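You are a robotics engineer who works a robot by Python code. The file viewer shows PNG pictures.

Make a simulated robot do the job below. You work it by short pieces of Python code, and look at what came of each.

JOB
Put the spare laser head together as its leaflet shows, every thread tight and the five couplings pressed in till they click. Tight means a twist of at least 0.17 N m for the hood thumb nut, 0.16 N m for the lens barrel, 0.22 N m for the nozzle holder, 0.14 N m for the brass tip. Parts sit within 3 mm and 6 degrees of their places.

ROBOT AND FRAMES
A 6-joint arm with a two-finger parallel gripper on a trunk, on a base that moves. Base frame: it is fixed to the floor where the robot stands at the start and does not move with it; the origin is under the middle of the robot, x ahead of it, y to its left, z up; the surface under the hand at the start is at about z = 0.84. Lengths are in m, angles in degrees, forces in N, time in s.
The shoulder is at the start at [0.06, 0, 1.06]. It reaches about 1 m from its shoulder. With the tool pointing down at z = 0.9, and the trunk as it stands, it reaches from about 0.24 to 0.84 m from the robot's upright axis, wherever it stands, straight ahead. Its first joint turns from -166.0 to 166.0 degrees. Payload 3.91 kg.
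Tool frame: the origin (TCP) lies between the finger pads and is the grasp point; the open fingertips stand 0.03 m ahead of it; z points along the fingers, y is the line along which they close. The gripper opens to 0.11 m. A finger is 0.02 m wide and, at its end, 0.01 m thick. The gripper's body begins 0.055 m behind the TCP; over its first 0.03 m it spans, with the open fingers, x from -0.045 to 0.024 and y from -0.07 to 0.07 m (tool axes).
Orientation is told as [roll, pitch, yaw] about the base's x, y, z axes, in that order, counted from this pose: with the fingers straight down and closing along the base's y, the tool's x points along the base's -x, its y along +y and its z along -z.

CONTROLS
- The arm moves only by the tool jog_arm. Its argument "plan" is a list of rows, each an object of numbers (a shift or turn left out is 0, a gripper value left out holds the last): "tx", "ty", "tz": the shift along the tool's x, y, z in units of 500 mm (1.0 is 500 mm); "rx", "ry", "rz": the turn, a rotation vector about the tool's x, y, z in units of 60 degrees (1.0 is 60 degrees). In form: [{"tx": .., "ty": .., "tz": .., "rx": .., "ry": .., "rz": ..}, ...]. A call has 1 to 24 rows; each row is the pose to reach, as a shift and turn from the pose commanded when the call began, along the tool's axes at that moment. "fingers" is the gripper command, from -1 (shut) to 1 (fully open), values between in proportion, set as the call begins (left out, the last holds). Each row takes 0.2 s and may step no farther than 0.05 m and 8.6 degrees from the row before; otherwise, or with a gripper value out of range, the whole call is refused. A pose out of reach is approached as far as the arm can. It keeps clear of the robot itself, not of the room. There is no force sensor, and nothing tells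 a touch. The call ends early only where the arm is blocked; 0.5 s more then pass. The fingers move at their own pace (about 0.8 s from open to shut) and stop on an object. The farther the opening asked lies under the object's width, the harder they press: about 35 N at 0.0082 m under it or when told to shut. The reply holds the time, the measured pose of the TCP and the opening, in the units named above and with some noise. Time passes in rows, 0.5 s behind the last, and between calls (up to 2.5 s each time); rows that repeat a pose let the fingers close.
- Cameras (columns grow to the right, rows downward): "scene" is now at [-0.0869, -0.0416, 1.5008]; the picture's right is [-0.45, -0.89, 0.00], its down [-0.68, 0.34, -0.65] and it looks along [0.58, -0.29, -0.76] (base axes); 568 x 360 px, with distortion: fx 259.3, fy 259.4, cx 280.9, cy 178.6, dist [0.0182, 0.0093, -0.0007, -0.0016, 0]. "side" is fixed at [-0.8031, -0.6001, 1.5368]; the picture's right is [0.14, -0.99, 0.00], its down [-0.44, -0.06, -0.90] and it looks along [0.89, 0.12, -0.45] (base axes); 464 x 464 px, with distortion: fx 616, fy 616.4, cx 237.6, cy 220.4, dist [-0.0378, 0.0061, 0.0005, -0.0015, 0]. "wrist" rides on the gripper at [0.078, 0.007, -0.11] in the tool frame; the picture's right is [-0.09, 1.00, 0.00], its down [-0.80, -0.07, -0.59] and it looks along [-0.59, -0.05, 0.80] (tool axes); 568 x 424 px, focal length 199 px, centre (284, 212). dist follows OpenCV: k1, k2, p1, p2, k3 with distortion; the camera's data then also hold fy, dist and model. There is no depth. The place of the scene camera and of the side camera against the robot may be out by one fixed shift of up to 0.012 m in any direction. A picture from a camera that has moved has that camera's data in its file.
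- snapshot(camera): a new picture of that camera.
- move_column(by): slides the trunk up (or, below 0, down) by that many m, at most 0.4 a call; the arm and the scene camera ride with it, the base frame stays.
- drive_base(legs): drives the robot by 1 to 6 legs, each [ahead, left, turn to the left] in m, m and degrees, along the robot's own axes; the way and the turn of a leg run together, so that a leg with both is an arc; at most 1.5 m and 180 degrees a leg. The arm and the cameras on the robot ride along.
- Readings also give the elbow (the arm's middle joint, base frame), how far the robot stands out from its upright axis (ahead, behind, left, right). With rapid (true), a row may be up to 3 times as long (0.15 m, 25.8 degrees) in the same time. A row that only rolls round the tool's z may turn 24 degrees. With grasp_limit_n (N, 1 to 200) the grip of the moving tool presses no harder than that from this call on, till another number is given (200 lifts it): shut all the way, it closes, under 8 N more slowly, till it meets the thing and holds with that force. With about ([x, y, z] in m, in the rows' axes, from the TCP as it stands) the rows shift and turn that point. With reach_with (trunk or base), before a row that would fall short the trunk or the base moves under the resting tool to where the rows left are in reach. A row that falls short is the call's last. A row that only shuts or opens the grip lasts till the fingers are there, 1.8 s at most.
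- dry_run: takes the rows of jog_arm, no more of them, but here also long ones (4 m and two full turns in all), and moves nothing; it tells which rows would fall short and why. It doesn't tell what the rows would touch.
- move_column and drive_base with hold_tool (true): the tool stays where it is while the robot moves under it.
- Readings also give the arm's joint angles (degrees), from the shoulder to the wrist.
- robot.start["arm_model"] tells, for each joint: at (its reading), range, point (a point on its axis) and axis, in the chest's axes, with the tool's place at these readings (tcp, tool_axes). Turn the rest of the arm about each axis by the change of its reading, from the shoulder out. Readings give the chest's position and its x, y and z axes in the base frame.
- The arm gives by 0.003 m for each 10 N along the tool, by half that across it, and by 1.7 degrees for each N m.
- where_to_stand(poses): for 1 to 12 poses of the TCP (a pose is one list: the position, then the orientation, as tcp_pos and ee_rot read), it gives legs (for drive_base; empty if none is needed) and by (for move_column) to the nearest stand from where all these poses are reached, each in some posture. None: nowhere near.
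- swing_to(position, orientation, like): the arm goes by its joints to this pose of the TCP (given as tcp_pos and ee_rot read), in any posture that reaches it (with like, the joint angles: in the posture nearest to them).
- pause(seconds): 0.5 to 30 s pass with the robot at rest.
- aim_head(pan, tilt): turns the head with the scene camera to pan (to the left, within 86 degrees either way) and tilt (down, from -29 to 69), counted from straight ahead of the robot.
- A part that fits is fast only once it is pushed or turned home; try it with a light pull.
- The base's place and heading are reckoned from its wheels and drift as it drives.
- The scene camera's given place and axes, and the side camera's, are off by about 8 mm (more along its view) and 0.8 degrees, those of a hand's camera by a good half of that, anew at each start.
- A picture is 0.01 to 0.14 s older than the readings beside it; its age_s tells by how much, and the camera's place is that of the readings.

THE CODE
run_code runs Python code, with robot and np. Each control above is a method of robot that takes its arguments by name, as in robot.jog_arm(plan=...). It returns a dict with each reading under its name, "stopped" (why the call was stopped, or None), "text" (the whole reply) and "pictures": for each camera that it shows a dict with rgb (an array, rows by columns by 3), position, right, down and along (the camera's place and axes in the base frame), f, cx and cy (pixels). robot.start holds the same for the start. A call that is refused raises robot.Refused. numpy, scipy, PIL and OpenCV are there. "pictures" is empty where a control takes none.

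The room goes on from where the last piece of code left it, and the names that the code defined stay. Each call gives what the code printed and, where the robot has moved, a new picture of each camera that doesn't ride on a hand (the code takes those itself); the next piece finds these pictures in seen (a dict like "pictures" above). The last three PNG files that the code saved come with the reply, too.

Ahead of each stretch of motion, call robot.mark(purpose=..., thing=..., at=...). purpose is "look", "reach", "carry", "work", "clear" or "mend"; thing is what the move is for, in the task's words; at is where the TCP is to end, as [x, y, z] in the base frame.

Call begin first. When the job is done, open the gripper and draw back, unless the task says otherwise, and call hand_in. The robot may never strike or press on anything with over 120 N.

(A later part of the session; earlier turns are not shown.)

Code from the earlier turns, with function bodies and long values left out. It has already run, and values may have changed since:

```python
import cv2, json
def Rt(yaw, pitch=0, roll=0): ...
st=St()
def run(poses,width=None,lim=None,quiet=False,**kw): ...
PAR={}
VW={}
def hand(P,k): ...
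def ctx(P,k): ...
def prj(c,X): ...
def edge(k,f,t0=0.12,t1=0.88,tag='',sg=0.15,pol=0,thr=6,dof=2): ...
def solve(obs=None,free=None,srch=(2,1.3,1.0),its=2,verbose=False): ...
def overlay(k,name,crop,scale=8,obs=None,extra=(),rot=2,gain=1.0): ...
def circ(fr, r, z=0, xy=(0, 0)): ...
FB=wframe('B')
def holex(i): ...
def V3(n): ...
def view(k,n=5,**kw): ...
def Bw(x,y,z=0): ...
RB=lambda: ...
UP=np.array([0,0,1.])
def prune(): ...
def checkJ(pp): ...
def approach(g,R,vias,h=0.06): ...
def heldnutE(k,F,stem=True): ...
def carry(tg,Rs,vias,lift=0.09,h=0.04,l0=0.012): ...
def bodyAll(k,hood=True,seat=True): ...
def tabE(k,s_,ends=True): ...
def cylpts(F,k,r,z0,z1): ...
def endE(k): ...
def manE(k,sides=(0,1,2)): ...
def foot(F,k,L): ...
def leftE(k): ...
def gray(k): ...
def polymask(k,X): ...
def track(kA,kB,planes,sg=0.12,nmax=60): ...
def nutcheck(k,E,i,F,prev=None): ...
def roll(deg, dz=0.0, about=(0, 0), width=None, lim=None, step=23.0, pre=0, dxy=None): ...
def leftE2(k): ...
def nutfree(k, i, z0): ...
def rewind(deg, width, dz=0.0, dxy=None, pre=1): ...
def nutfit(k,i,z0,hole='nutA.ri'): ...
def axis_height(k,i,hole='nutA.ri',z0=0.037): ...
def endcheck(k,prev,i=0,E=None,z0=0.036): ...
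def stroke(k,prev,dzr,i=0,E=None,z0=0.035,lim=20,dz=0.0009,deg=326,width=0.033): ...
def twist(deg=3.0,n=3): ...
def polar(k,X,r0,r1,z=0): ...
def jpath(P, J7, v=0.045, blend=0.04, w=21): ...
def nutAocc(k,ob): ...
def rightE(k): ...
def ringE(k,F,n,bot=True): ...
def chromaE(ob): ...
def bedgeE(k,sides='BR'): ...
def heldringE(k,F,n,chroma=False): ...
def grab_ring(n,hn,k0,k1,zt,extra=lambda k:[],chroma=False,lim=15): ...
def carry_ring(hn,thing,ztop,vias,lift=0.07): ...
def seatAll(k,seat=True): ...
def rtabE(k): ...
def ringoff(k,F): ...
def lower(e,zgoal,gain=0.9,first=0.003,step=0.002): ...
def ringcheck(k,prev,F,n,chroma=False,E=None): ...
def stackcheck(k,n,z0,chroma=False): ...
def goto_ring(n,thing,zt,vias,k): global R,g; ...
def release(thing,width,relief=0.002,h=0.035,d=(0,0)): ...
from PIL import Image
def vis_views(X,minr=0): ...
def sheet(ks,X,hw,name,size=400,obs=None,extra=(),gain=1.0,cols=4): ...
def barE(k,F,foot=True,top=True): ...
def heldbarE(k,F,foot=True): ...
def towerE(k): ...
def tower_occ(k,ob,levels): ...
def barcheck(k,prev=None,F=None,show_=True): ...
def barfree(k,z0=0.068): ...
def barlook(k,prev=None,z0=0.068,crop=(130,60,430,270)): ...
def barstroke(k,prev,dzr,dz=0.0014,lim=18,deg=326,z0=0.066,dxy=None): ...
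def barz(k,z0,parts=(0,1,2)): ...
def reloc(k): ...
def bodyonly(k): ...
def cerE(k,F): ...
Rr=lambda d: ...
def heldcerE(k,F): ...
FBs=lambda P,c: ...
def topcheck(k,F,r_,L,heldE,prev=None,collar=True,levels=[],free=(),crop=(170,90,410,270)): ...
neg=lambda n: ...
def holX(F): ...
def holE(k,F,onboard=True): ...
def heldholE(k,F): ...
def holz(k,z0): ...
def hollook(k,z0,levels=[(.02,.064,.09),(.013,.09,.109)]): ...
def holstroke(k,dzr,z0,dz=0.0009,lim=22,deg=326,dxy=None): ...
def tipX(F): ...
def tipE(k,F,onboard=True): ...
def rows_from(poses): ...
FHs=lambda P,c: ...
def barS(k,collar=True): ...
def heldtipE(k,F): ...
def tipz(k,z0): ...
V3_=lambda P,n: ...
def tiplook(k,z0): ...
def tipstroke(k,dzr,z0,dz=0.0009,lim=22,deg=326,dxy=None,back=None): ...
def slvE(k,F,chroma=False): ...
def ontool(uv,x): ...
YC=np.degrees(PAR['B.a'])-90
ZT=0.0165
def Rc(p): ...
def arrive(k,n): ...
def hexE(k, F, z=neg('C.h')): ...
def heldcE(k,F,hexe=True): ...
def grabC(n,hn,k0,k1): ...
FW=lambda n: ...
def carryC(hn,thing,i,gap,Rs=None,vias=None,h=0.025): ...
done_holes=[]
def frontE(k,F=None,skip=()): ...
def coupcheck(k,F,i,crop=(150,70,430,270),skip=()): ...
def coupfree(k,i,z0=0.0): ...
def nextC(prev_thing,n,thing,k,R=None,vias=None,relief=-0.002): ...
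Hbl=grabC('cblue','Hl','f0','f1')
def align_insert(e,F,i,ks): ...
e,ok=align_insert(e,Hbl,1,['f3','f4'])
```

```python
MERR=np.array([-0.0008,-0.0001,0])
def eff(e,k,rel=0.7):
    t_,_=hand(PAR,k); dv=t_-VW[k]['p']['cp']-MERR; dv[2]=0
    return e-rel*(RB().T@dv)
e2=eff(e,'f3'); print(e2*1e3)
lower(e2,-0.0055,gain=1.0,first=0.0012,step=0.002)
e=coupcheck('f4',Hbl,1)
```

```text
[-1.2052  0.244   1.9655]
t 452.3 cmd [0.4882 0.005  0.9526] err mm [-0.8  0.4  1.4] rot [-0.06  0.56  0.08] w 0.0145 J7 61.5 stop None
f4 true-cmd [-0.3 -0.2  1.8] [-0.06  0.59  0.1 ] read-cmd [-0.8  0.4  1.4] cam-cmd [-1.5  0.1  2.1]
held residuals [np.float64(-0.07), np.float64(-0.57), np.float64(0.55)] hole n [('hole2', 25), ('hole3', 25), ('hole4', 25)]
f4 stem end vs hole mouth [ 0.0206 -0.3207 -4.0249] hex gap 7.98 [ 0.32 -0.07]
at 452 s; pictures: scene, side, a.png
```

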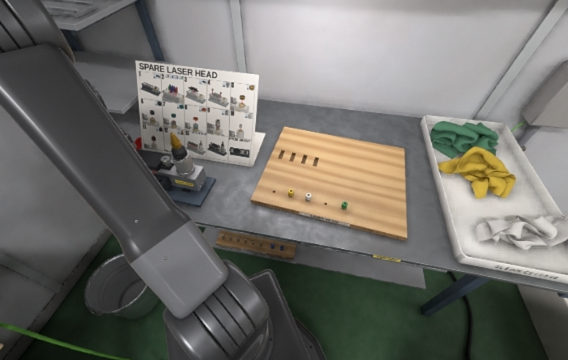

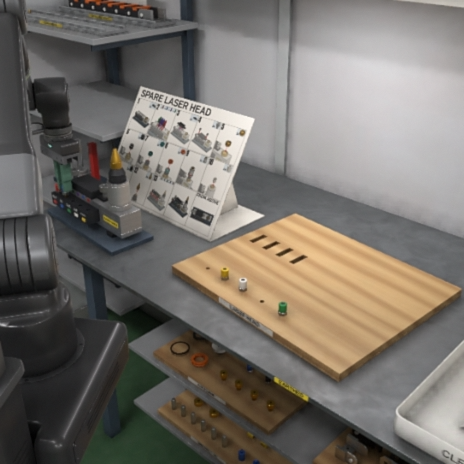

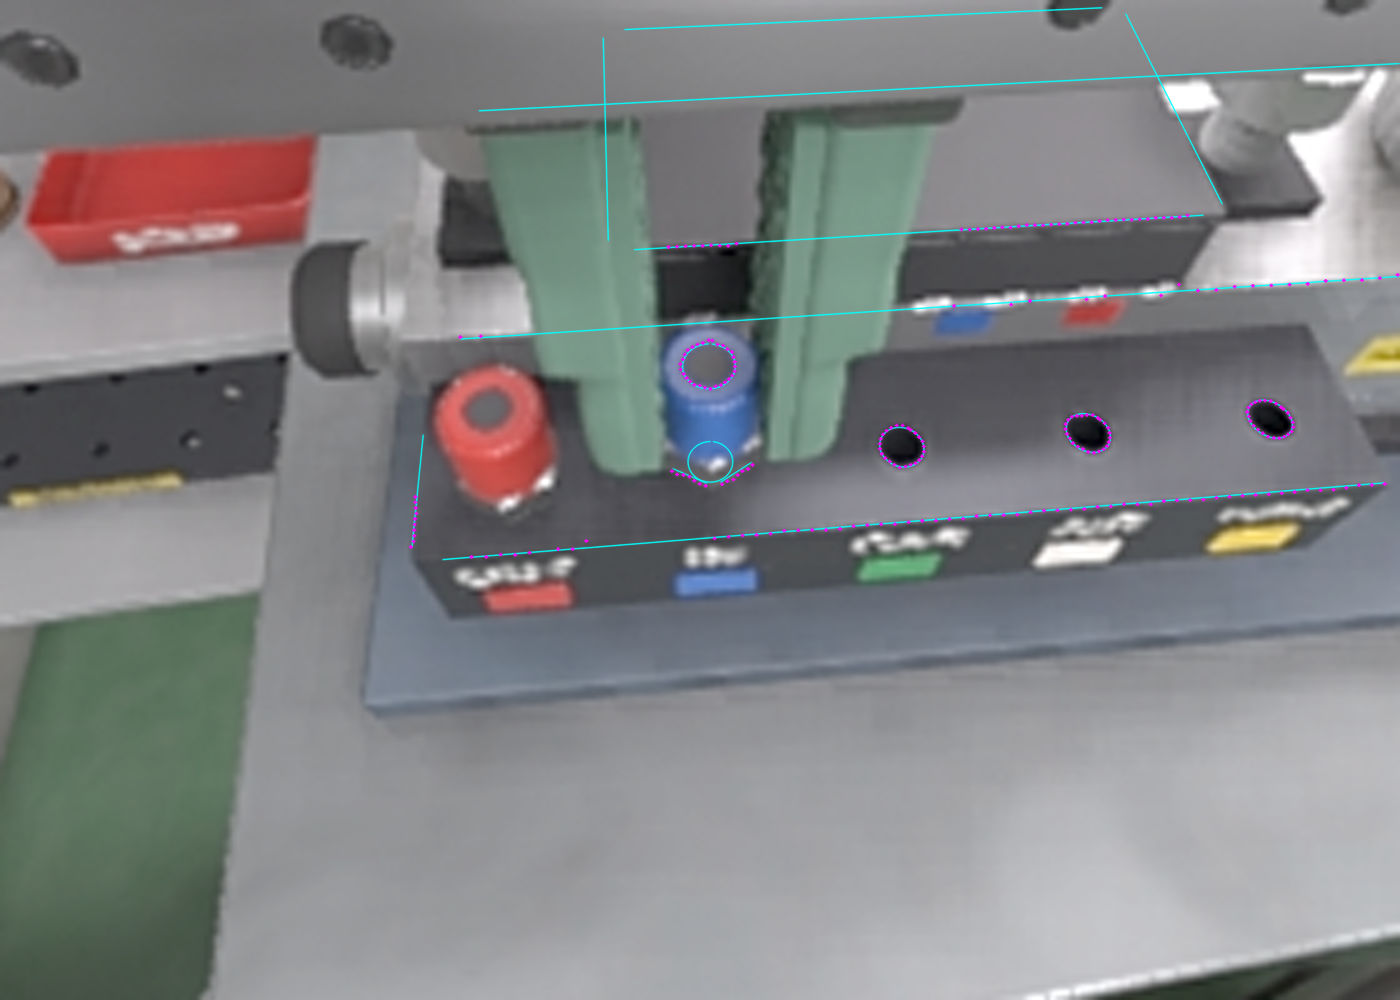

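```python
def press_pull(e,F,i,thing,kprev,ks):
    t_,_=hand(PAR,kprev); err=(t_-VW[kprev]['p']['cp'])[2]; gap=e[2]+PAR['C.L']; D=gap+0.0076-err
    robot.mark(purpose='work',thing=thing,at=(st.p-gap*UP).tolist()); p0=st.p.copy()
    n=int(np.ceil((D-0.0025)/0.0024)); zs=list(np.linspace(0,D-0.0025,n+1)[1:])+[D-0.001,D]
    run([(p0-z*UP,st.R) for z in zs]); e=coupcheck(ks[0],F,i); g1,_=coupfree(ks[0],i,e[2]+PAR['C.L'])
    if g1>0.0011: print('not flush'); return e,False
    t_,_=hand(PAR,ks[0]); err=(t_-VW[ks[0]]['p']['cp'])[2]; U=err+0.0027; p0=st.p.copy()
    run([(p0+z*UP,st.R) for z in(0.4*U,0.75*U,U)]); e2=coupcheck(ks[1],F,i); g2,_=coupfree(ks[1],i,e2[2]+PAR['C.L'])
    return e2,(g2-g1<0.0007 and e2[2]-e[2]<0.0007)
e,ok=press_pull(e,Hbl,1,'blue coupling','f4',['f5','f6']); print('latched',ok)
```

```text
t 453.9 cmd [0.4882 0.005  0.9389] err mm [-0.1 -0.6  7.9] rot [ 0.13  0.16 -0.02] w 0.0145 J7 61.5 stop None
f5 true-cmd [-0.6 -0.3  8.2] [0.09 0.16 0.07] read-cmd [-0.1 -0.6  7.9] cam-cmd [-1.1  0.7  6.8]
held residuals [np.float64(-0.03), np.float64(-0.38), np.float64(0.32)] hole n [('hole2', 26), ('hole3', 26), ('hole4', 26)]
f5 stem end vs hole mouth [  0.0807  -0.3689 -11.4427] hex gap 0.56 [-0.07  0.17]
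f5 coupling 1 gap if on axis 1.49 side 0.19 in hand [ 0.13 -0.02 15.7 ]
not flush
latched False
at 454 s; pictures: scene, side, a.png
```

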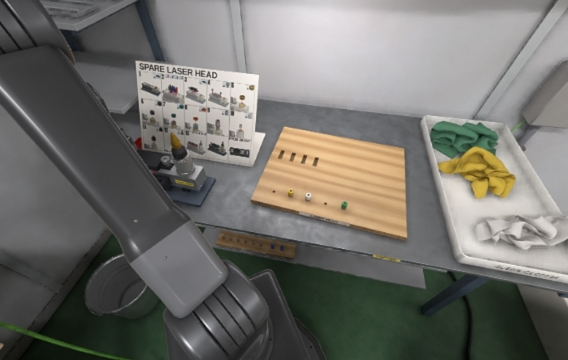

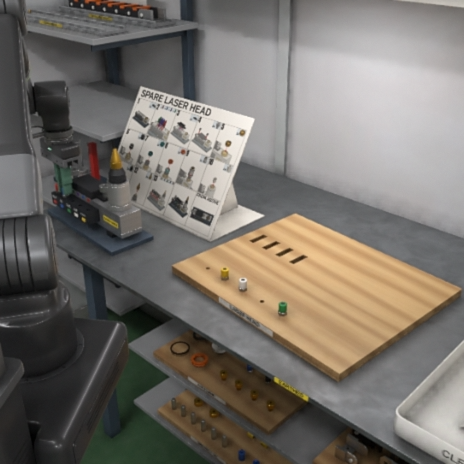

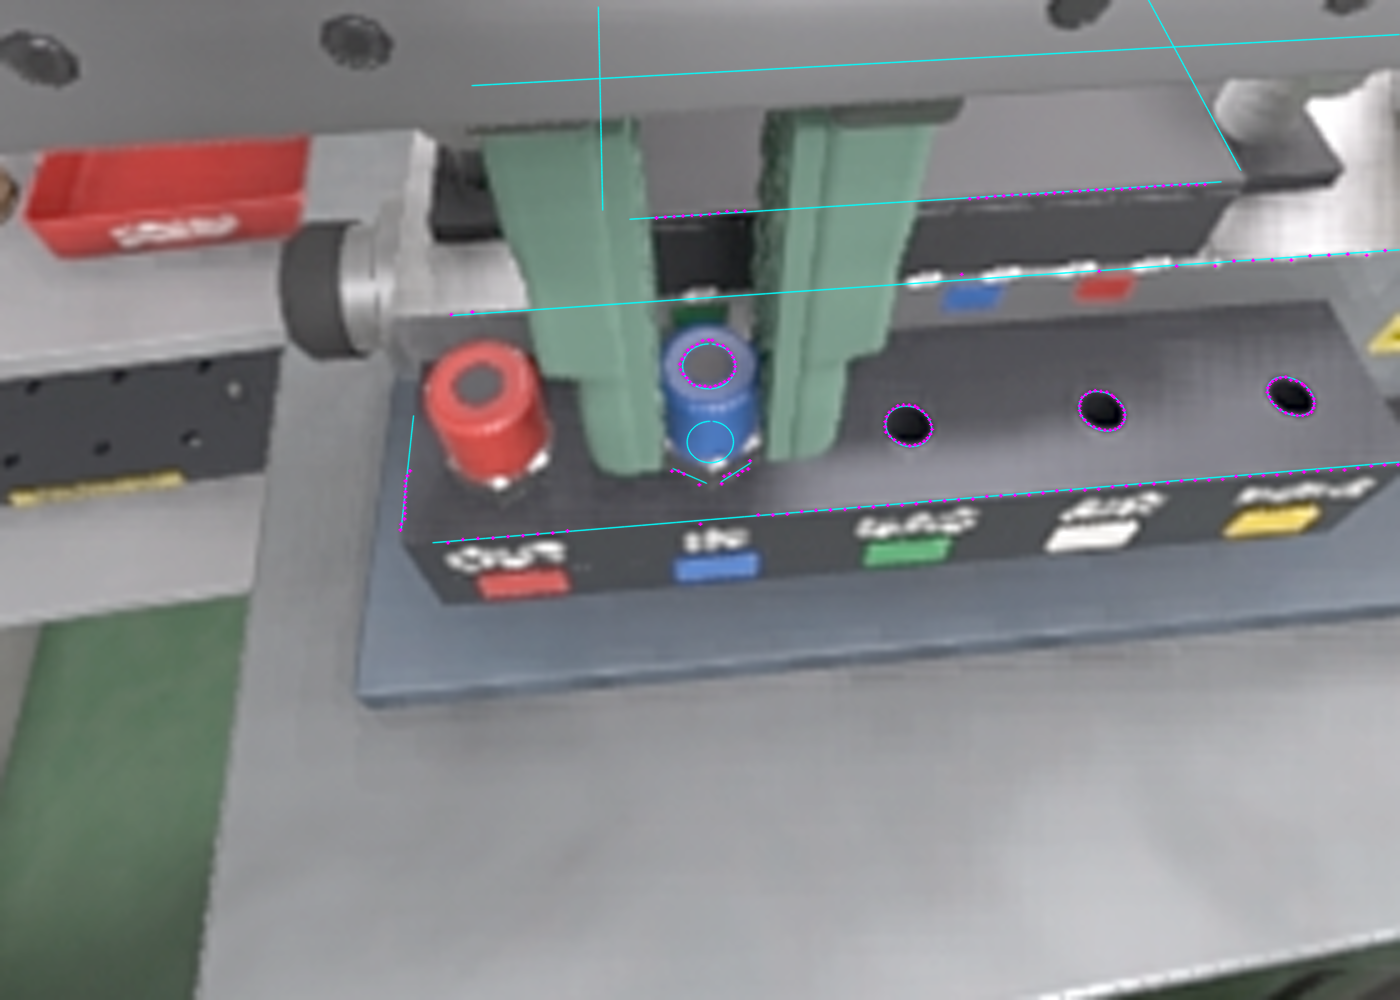

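```python
for k in['f2','f3','f4','f5']: coupfree(k,0)
coupfree('f5',1,0.001)
a=overlay('e5',None,(245,155,365,225),8,obs=[],gain=1.6);b=overlay('f5',None,(245,155,365,225),8,obs=[],gain=1.6)
Image.fromarray(np.vstack([a,b])).save('a.png')
```

```text
f2 coupling 0 gap if on axis 0.46 side 0.35 in hand [-0.55 32.51 32.7 ]
f3 coupling 0 gap if on axis 0.22 side 0.38 in hand [-0.75 35.33 30.3 ]
f4 coupling 0 gap if on axis 0.52 side 0.26 in hand [ 0.11 33.9  23.85]
f5 coupling 0 gap if on axis 0.58 side 0.17 in hand [ 0.09 34.02 16.59]
f5 coupling 1 gap if on axis 1.49 side 0.19 in hand [ 0.13 -0.02 15.7 ]
at 454 s; pictures: a.png
```

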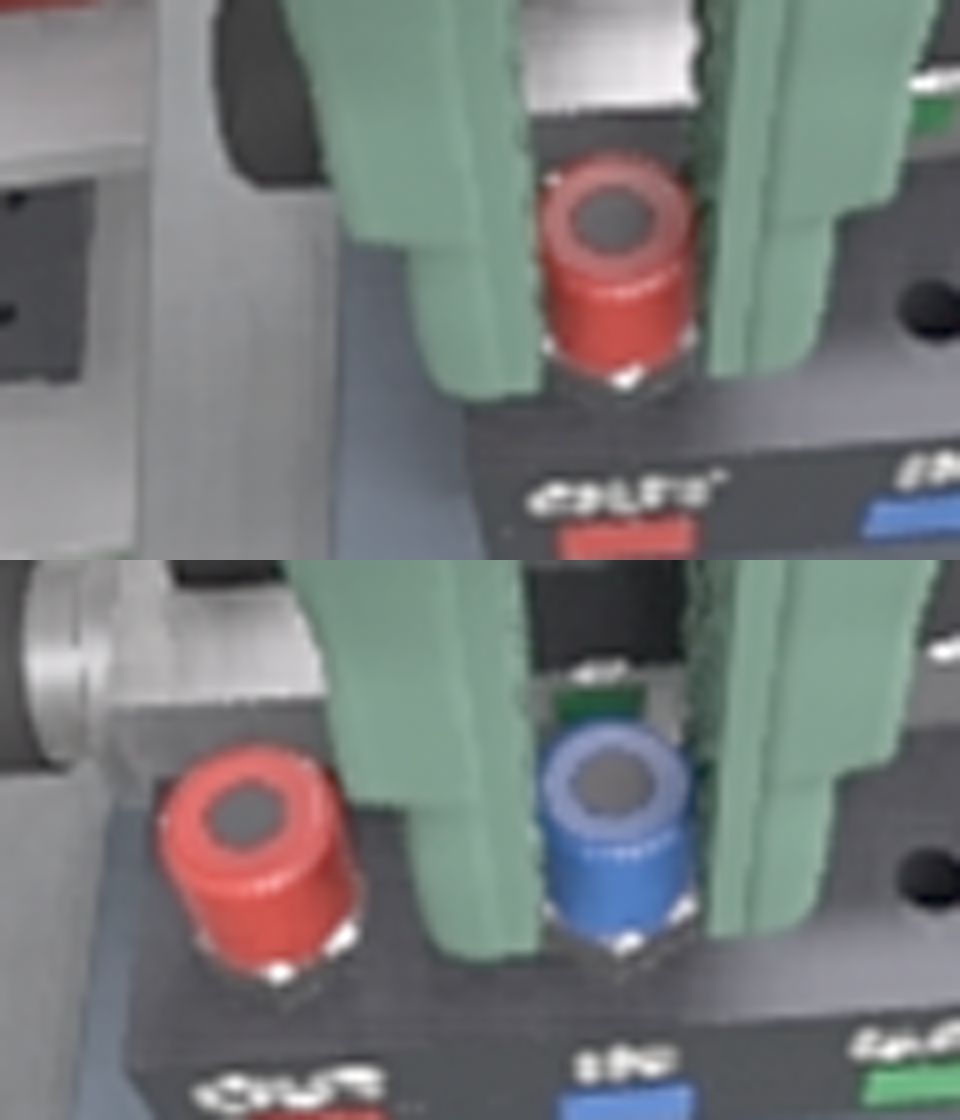

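```python
p0=st.p.copy(); run([(p0-z*UP,st.R) for z in(0.0013,0.0025)])
e=coupcheck('f6',Hbl,1); coupfree('f6',1); coupfree('f6',0);
```

```text
t 454.6 cmd [0.4882 0.005  0.9364] err mm [-1.7  0.7 10.4] rot [ 0.14  0.02 -0.02] w 0.0145 J7 61.6 stop None
f6 true-cmd [-0.8 -0.1  9.9] [ 0.11 -0.01  0.11] read-cmd [-1.7  0.7 10.4] cam-cmd [-1.8  1.3  9.4]
held residuals [np.float64(-0.12), np.float64(-0.29), np.float64(0.16)] hole n [('hole2', 26), ('hole3', 26), ('hole4', 26)]
f6 stem end vs hole mouth [  0.2166  -0.1681 -12.2141] hex gap -0.21 [-0.18  0.3 ]
f6 coupling 1 gap if on axis 0.89 side 0.24 in hand [-0.15 -0.08 15.53]
f6 coupling 0 gap if on axis 0.63 side 0.18 in hand [-0.22 33.96 15.84]
at 455 s; pictures: scene, side, a.png
```

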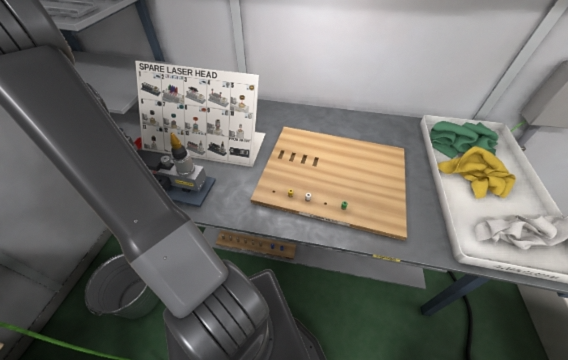

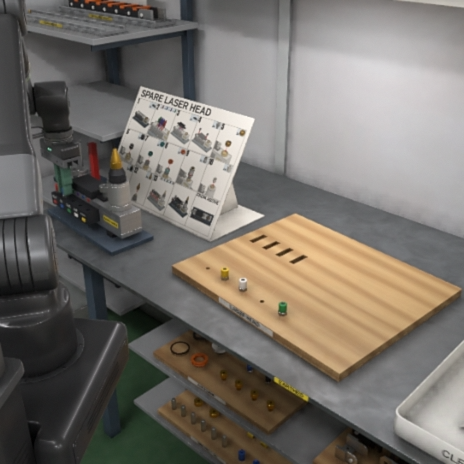

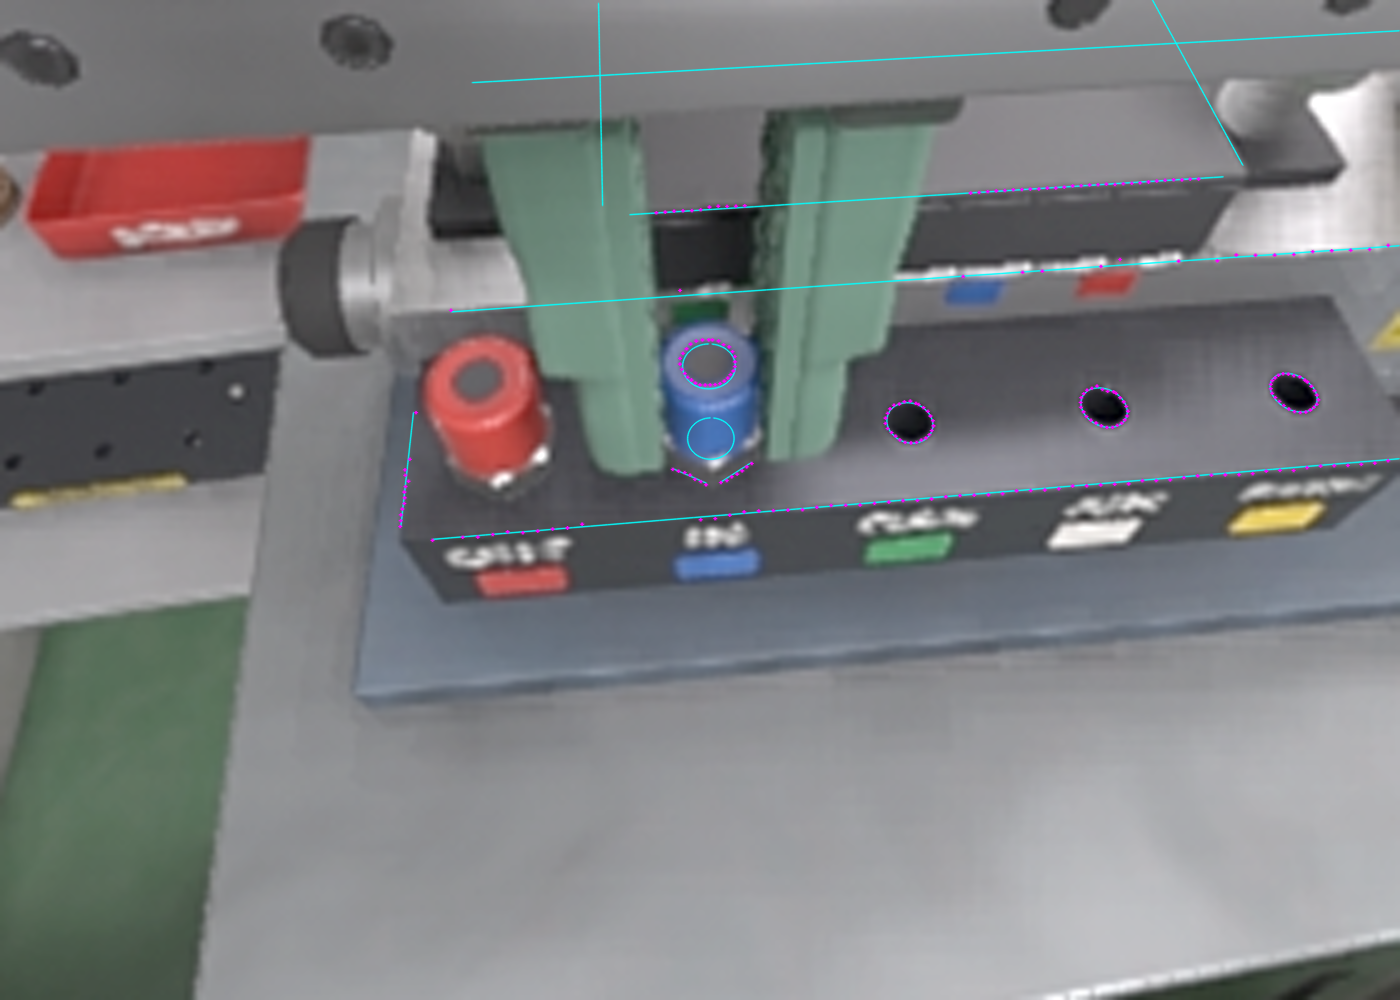

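```python
def pull(F,i,kprev,k):
    t_,_=hand(PAR,kprev); U=(t_-VW[kprev]['p']['cp'])[2]+0.0028; p0=st.p.copy()
    run([(p0+z*UP,st.R) for z in(0.35*U,0.7*U,0.9*U,U)]); e2=coupcheck(k,F,i)
    for j in range(i,-1,-1): coupfree(k,j,e2[2]+PAR['C.L'] if j==i else 0)
    return e2
e=pull(Hbl,1,'f6','f7')
```

```text
t 455.6 cmd [0.4882 0.005  0.9491] err mm [-1.3  0.8 -2.2] rot [-0.11  0.34  0.08] w 0.0145 J7 61.7 stop None
f7 true-cmd [-0.5  0.  -2.9] [-0.11  0.37  0.08] read-cmd [-1.3  0.8 -2.2] cam-cmd [-1.1  0.7 -3.4]
held residuals [np.float64(-0.09), np.float64(-0.36), np.float64(0.0)] hole n [('hole2', 26), ('hole3', 26), ('hole4', 26)]
f7 stem end vs hole mouth [  0.1271  -0.1651 -12.3318] hex gap -0.33 [0.23 0.14]
f7 coupling 1 gap if on axis 0.94 side 0.41 in hand [-0.05 -0.25 15.37]
f7 coupling 0 gap if on axis 0.42 side 0.27 in hand [-0.1  33.79 15.69]
at 456 s; pictures: scene, side, a.png
```

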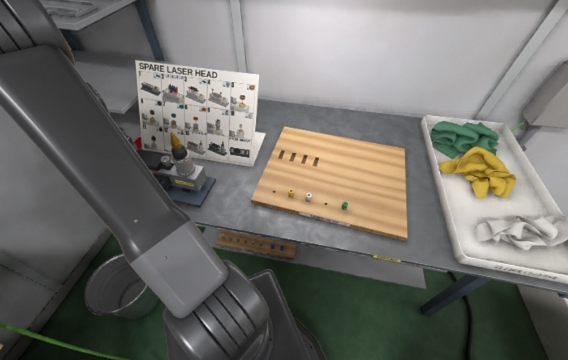

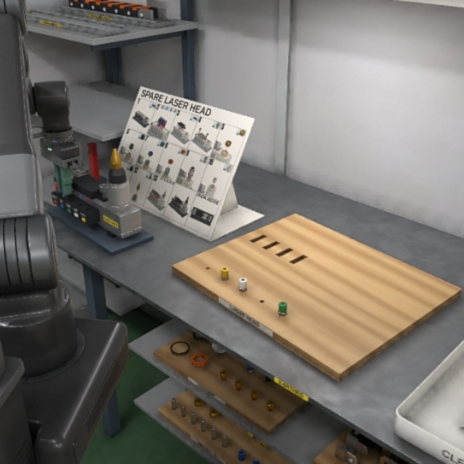

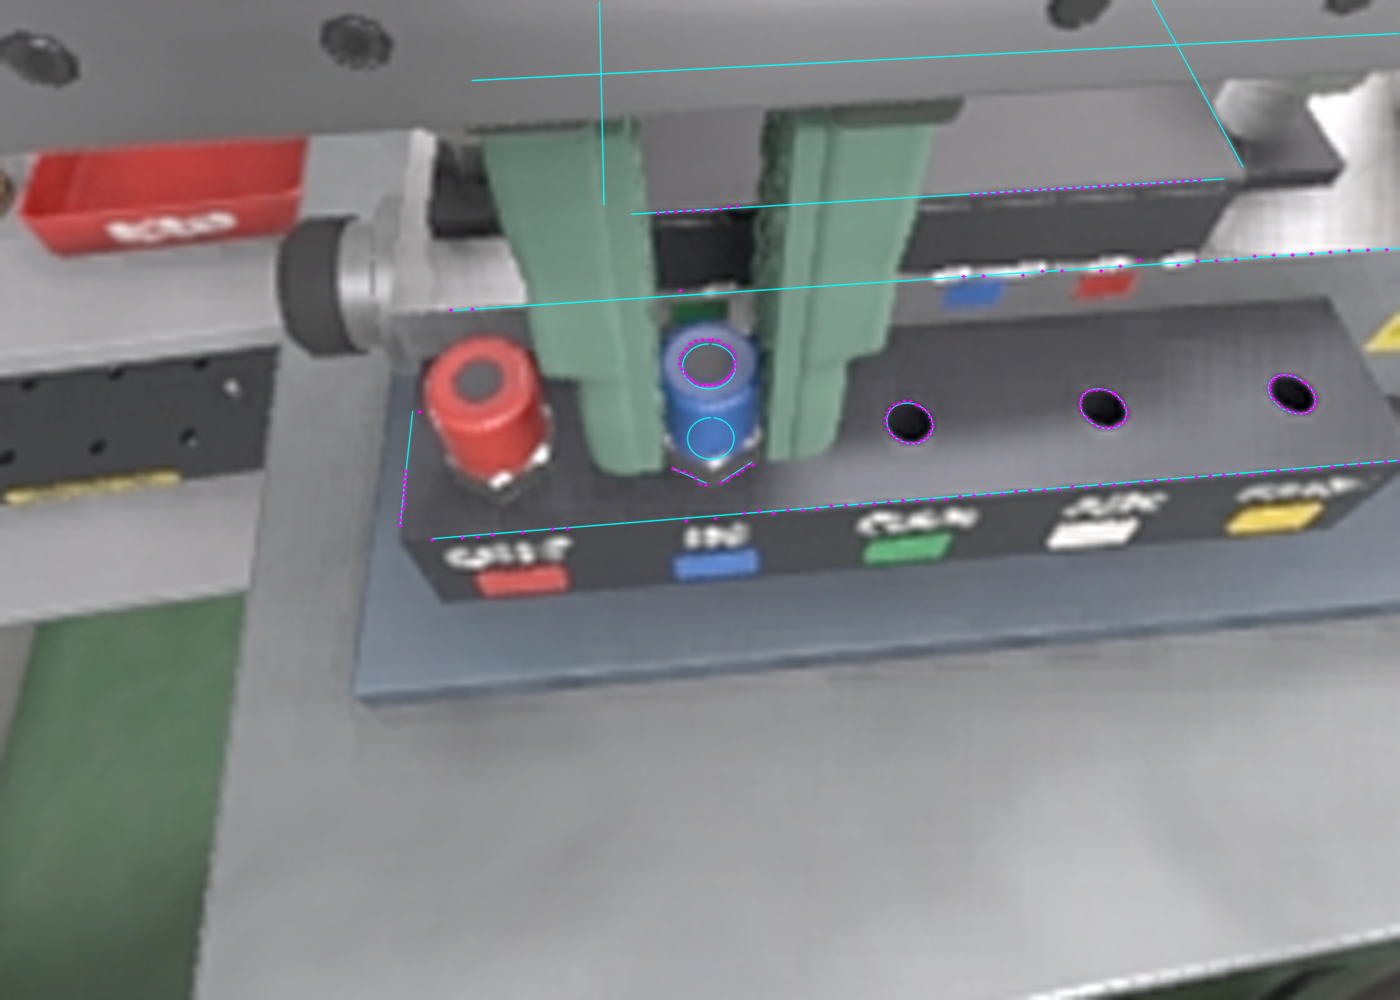

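```python
nextC('blue coupling','cgreen','green coupling','i0')
```

```text
t 457.2 cmd [0.4882 0.005  0.9791] err mm [-0.6  0.8  0.9] rot [ 0.08 -0.06  0.08] w 0.0265 J7 61.6 stop None
i0r coupling 1 gap if on axis 0.94 side 0.29 in hand [ 0.19 -0.13 49.37]
rows 20 J7 -17.0 62.0 J3 min 79.0
t 462.0 cmd [ 0.1417 -0.5526  0.8978] err mm [ 0.1  0.5 -0.3] rot [ 0.3  -0.11 -0.02] w 0.0265 J7 -17.2 stop None
i0 true-cmd [-1.4 -0.4 -0.8] [ 0.26 -0.14 -0.01] read-cmd [ 0.1  0.5 -0.3] cam-cmd [-0.2  0.5 -0.3]
cgreen in hand [-0.6606  0.5328 15.2768]
at 462 s; pictures: scene, side, c.png, a.png
```

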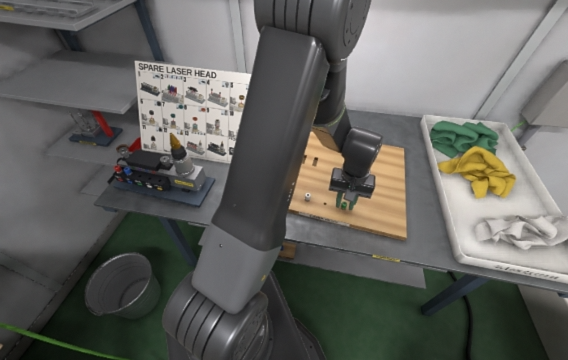

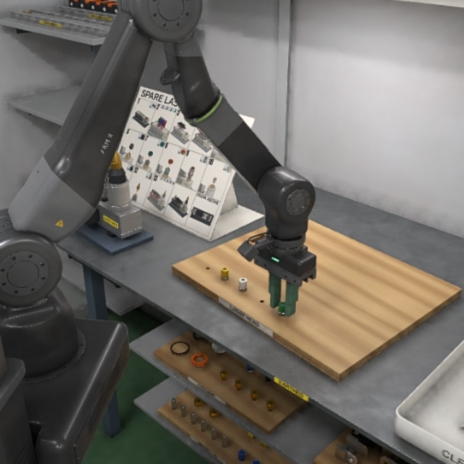

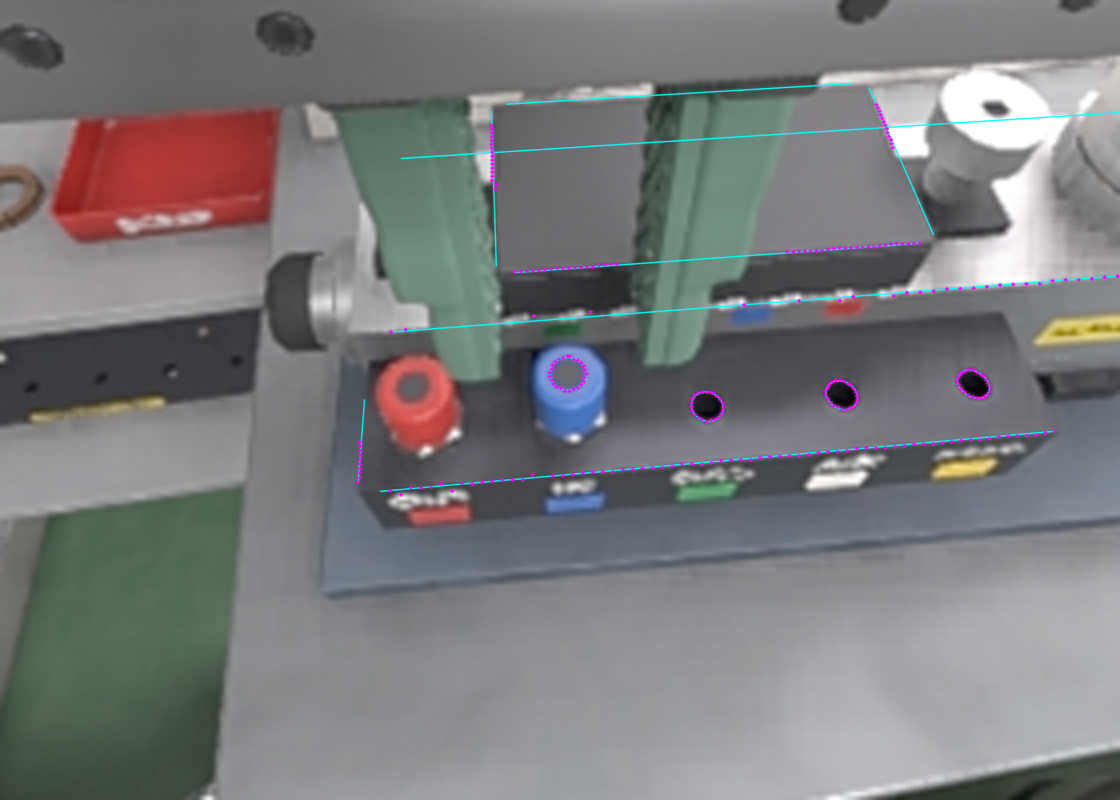

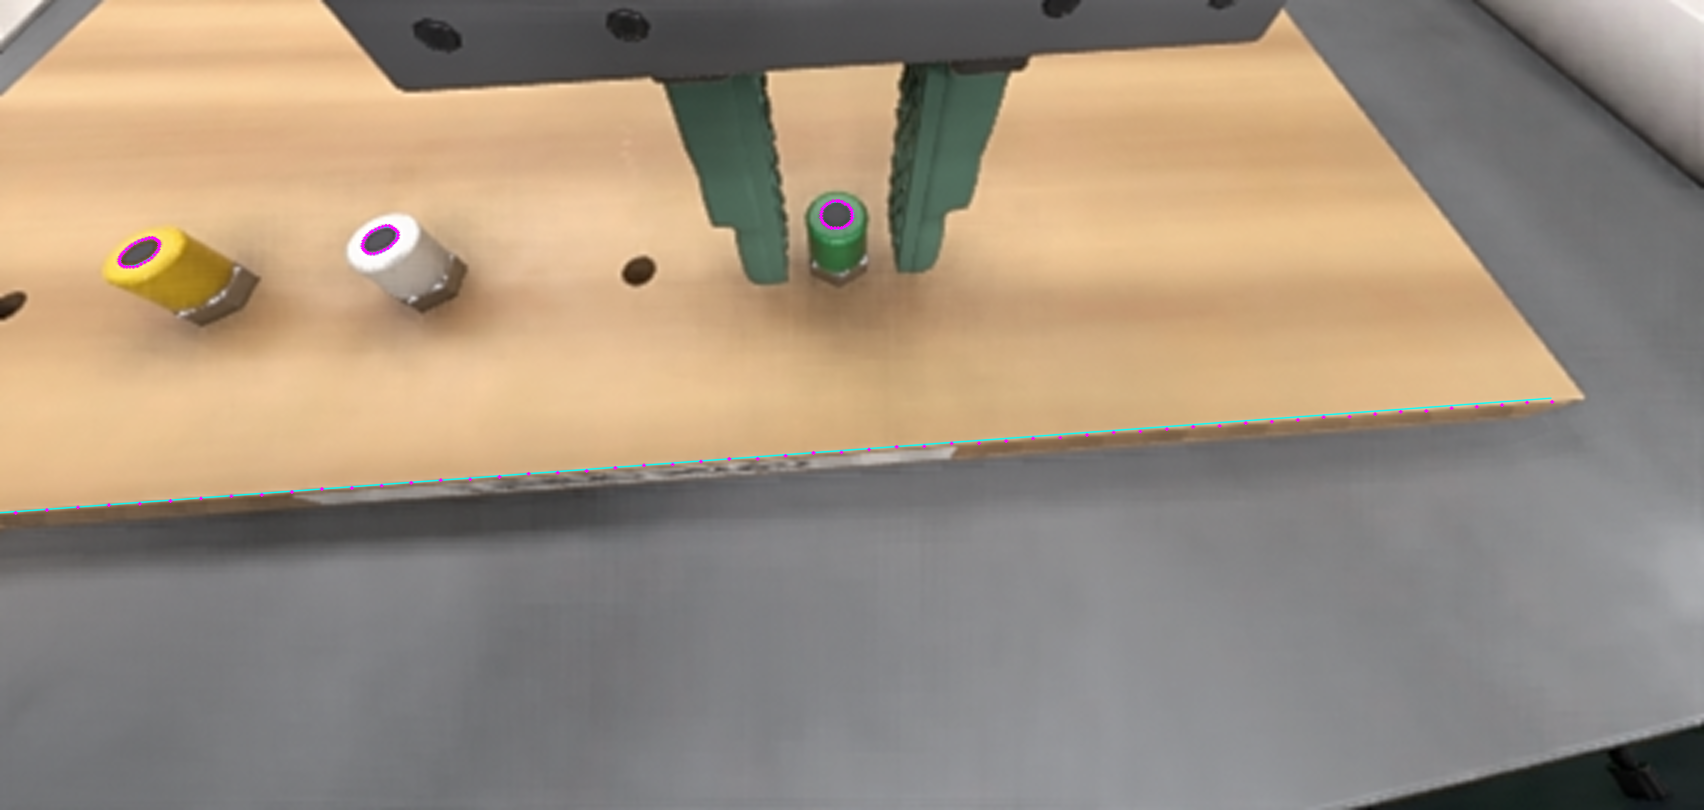

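```python
def rectify(k,y,x0,x1,z0,z1,s=10,gain=1.5):
    xs=np.arange(x1,x0,-0.001/s); zs=np.arange(z1,z0,-0.001/s); X,Z=np.meshgrid(xs,zs); o,Rb=FB(PAR,None)
    P_=o+np.stack([X.ravel(),0*X.ravel()+y,Z.ravel()],1)@Rb.T; u=prj(ctx(PAR,k),P_).reshape(X.shape+(2,)).astype(np.float32)
    im=cv2.remap(VW[k]['p']['rgb'],u[...,0],u[...,1],cv2.INTER_CUBIC); return (255*(im/255.)**(1/gain)).astype(np.uint8)
def corner_z(k,i):
    x=holex(i)(PAR); im=rectify(k,PAR['B.hy']+0.0085,x-0.004,x+0.004,PAR['B.hz']+0.002,PAR['B.hz']+0.011,gain=1).min(2).astype(float)
    w=np.maximum(im-0.6*im.max()-0.4*np.median(im),0); r_=(w.sum(1)@np.arange(len(w)))/w.sum(); return 11-r_/10
for k in['f0r','f2','f4','f5','f6','f7','i0r']: print(k,[round(corner_z(k,i),2) for i in(0,1)])
ims=[]
for k in['f5','f7','i0r']:
    im=rectify(k,PAR['B.hy']+0.0085,0.15,0.218,PAR['B.hz']-0.006,PAR['B.hz']+0.03,s=12); 
    for z in(0,0.006): im[int((0.03-z)*12000),:]=(0,255,255)
    ims.append(im)
Image.fromarray(np.vstack(ims)).save('a.png')
```

```text
f0r [np.float64(7.88), np.float64(7.48)]
f2 [np.float64(7.48), np.float64(3.14)]
f4 [np.float64(7.86), np.float64(9.58)]
f5 [np.float64(8.07), np.float64(8.77)]
f6 [np.float64(8.01), np.float64(7.74)]
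f7 [np.float64(7.7), np.float64(7.77)]
i0r [np.float64(8.49), np.float64(8.19)]
at 462 s; pictures: a.png
```

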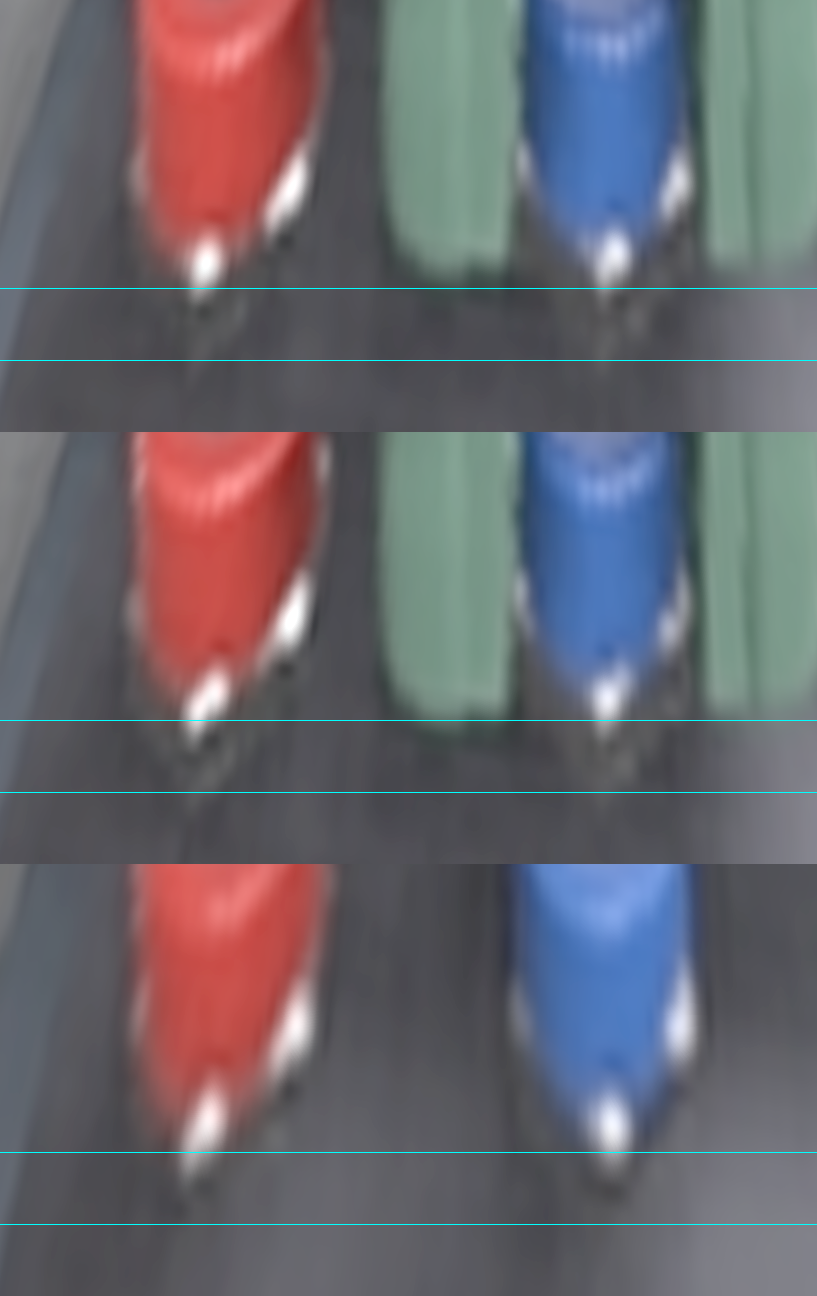

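```python
Hg_=grabC('cgreen','Hn','i0','i1'); assert 0.013<st.last['gripper_width']<0.016
carryC('Hn','green coupling',2,0.0162,h=0.03,vias=[Bw(-0.10,0.10,0.075),Bw(0.075,0.10,0.08)])
e=coupcheck('i2',Hg_,2); print('expected after settling',eff(e,'i2')*1e3)
```

```text
t 462.8 cmd [ 0.1424 -0.5526  0.8988] err mm [-2.4 -0.4  0. ] rot [ 0.36 -0.03 -0.02] w 0.0145 J7 -17.1 stop None
i1 true-cmd [-1.  -0.4 -0.2] [ 0.34 -0.08  0.01] read-cmd [-2.4 -0.4  0. ] cam-cmd [-1.4 -0.4  1.1]
Hn.x=0.17(0.22) Hn.y=0.00(0.10) Hn.z=16.84(0.33) Hn.rx=0.00(0.22) Hn.ry=-0.15(0.25) Hn.rz=0.00(0.34) Hn2.x=0.65(0.28) Hn2.y=0.17(0.06) Hn2.z=20.16(0.49) Hn2.rx=-0.03(0.46) Hn2.ry=0.14(0.57) Hn2.rz=-0.00(0.57)
Hn.x=-0.23(0.20) Hn.y=0.12(0.09) Hn.z=16.77(0.28) Hn.rx=-0.01(0.22) Hn.ry=-0.05(0.43) Hn.rz=0.37(1.51) Hn2.x=0.65(0.28) Hn2.y=0.17(0.06) Hn2.z=20.16(0.49) Hn2.rx=-0.03(0.46) Hn2.ry=0.14(0.57) Hn2.rz=-0.00(0.57)
rows 21 J7 -17.0 61.0 J3 min 79.0
t 467.9 cmd [ 0.4664 -0.0214  0.9624] err mm [-2.2  0.2  2.2] rot [ 0.28  0.03 -0.02] w 0.0145 J7 60.0 stop None
i2 true-cmd [-0.9  0.8  1.3] [0.19 0.01 0.07] read-cmd [-2.2  0.2  2.2] cam-cmd [-1.8  2.1  1.6]
held residuals [np.float64(-0.08), np.float64(-0.48), np.float64(0.41)] hole n [('hole3', 24), ('hole4', 24)]
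i2 stem end vs hole mouth [0.6953 1.0975 5.1086] hex gap 17.11 [-0.14 -0.07]
expected after settling [0.2764 0.6381 5.1086]
at 468 s; pictures: scene, side, b.png, a.png
```

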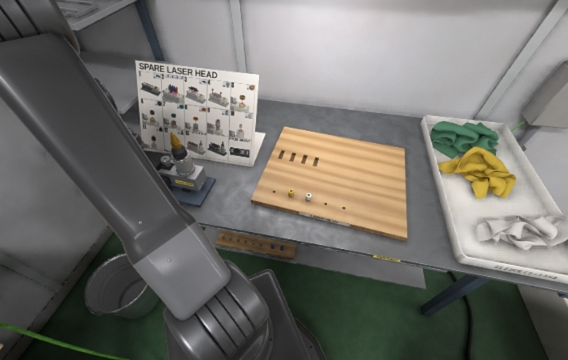

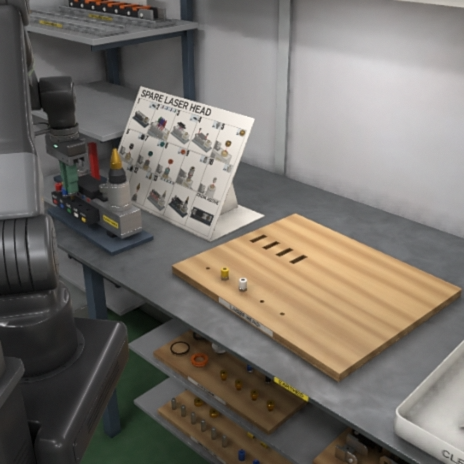

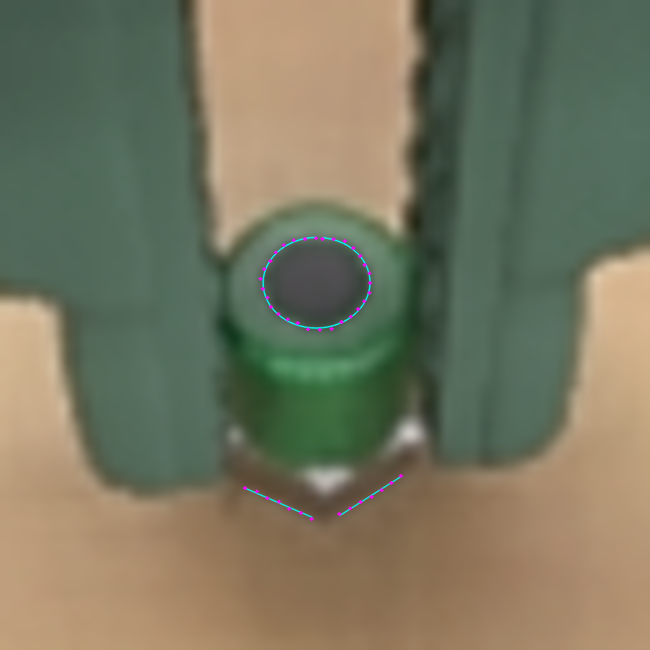

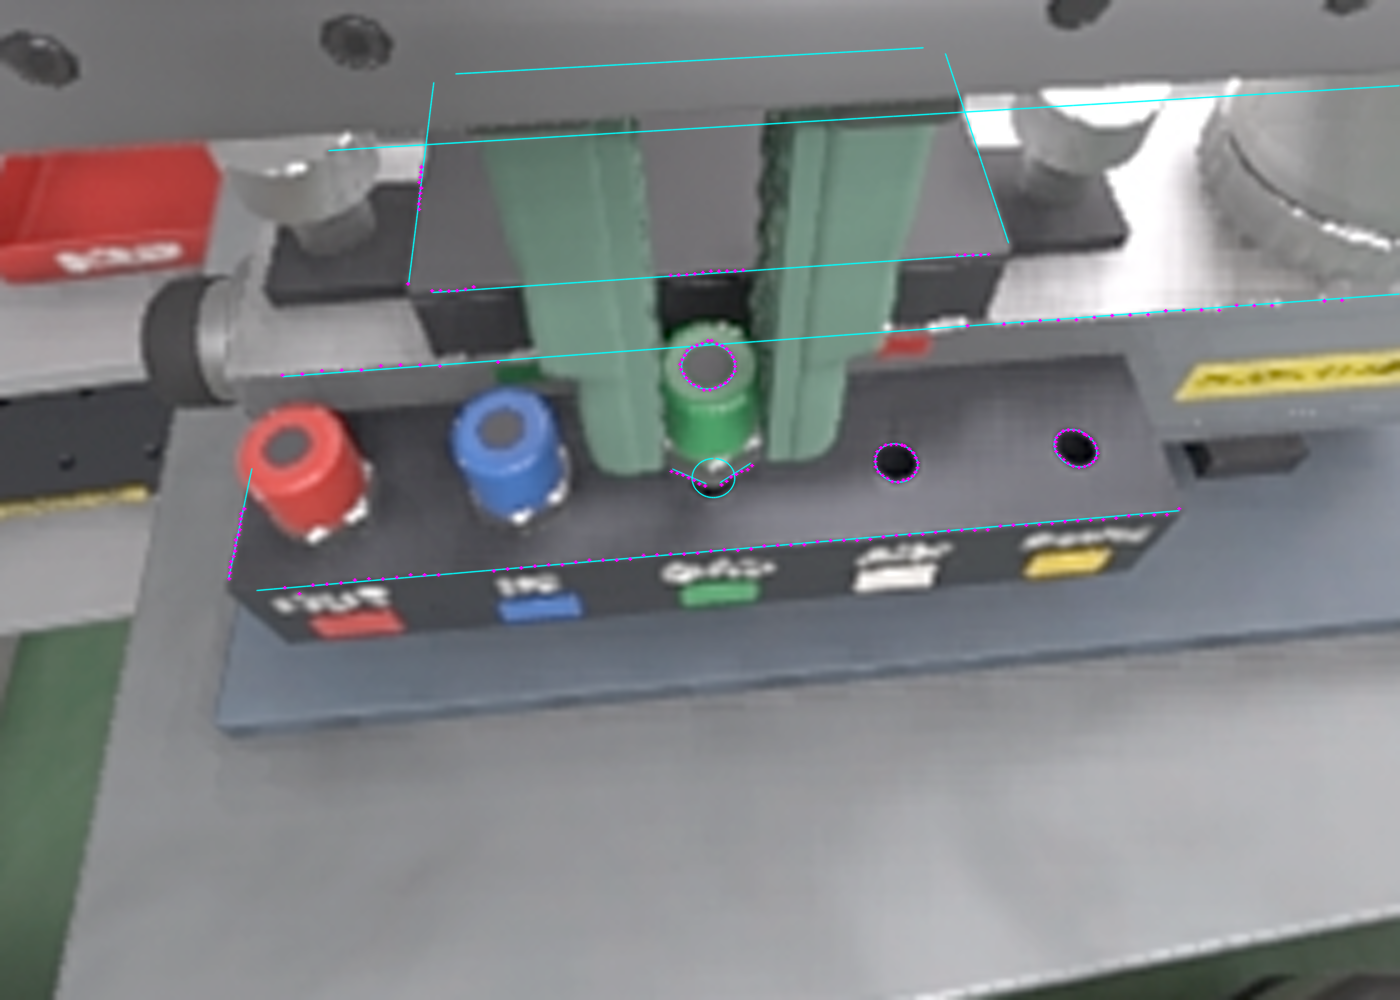

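```python
frontE0=frontE
def frontE(k,F=None,skip=()):
    ob=frontE0(k,F,skip)
    o2=[edge(k,circ(FB,'C.ri',PAR['B.hz']+PAR['C.h']+(0.0004,0.0009,0.0005,0.0005,0.0005)[i],(holex(i)(PAR)+0.00025,'B.hy')),0,0.98,'ctop%d'%i,pol=1,dof=3,thr=3,sg=0.25) for i in done_holes]
    return ob+o2
lower(eff(e,'i2'),-0.0055,gain=1.0,first=0.003,step=0.002)
e=coupcheck('i3',Hg_,2)
```

```text
t 469.3 cmd [ 0.4667 -0.022   0.9518] err mm [-1.1  1.1  2.4] rot [ 0.3  -0.11 -0.02] w 0.0145 J7 59.8 stop None
i3 true-cmd [-0.6 -0.   3.4] [ 0.2  -0.08  0.07] read-cmd [-1.1  1.1  2.4] cam-cmd [-0.5  0.8  3.4]
held residuals [np.float64(-0.07), np.float64(-0.71), np.float64(0.53)] hole n [('hole3', 25), ('hole4', 25)]
i3 stem end vs hole mouth [ 0.0818 -0.3844 -3.418 ] hex gap 8.58 [-0.21 -0.01]
at 469 s; pictures: scene, side, a.png
```

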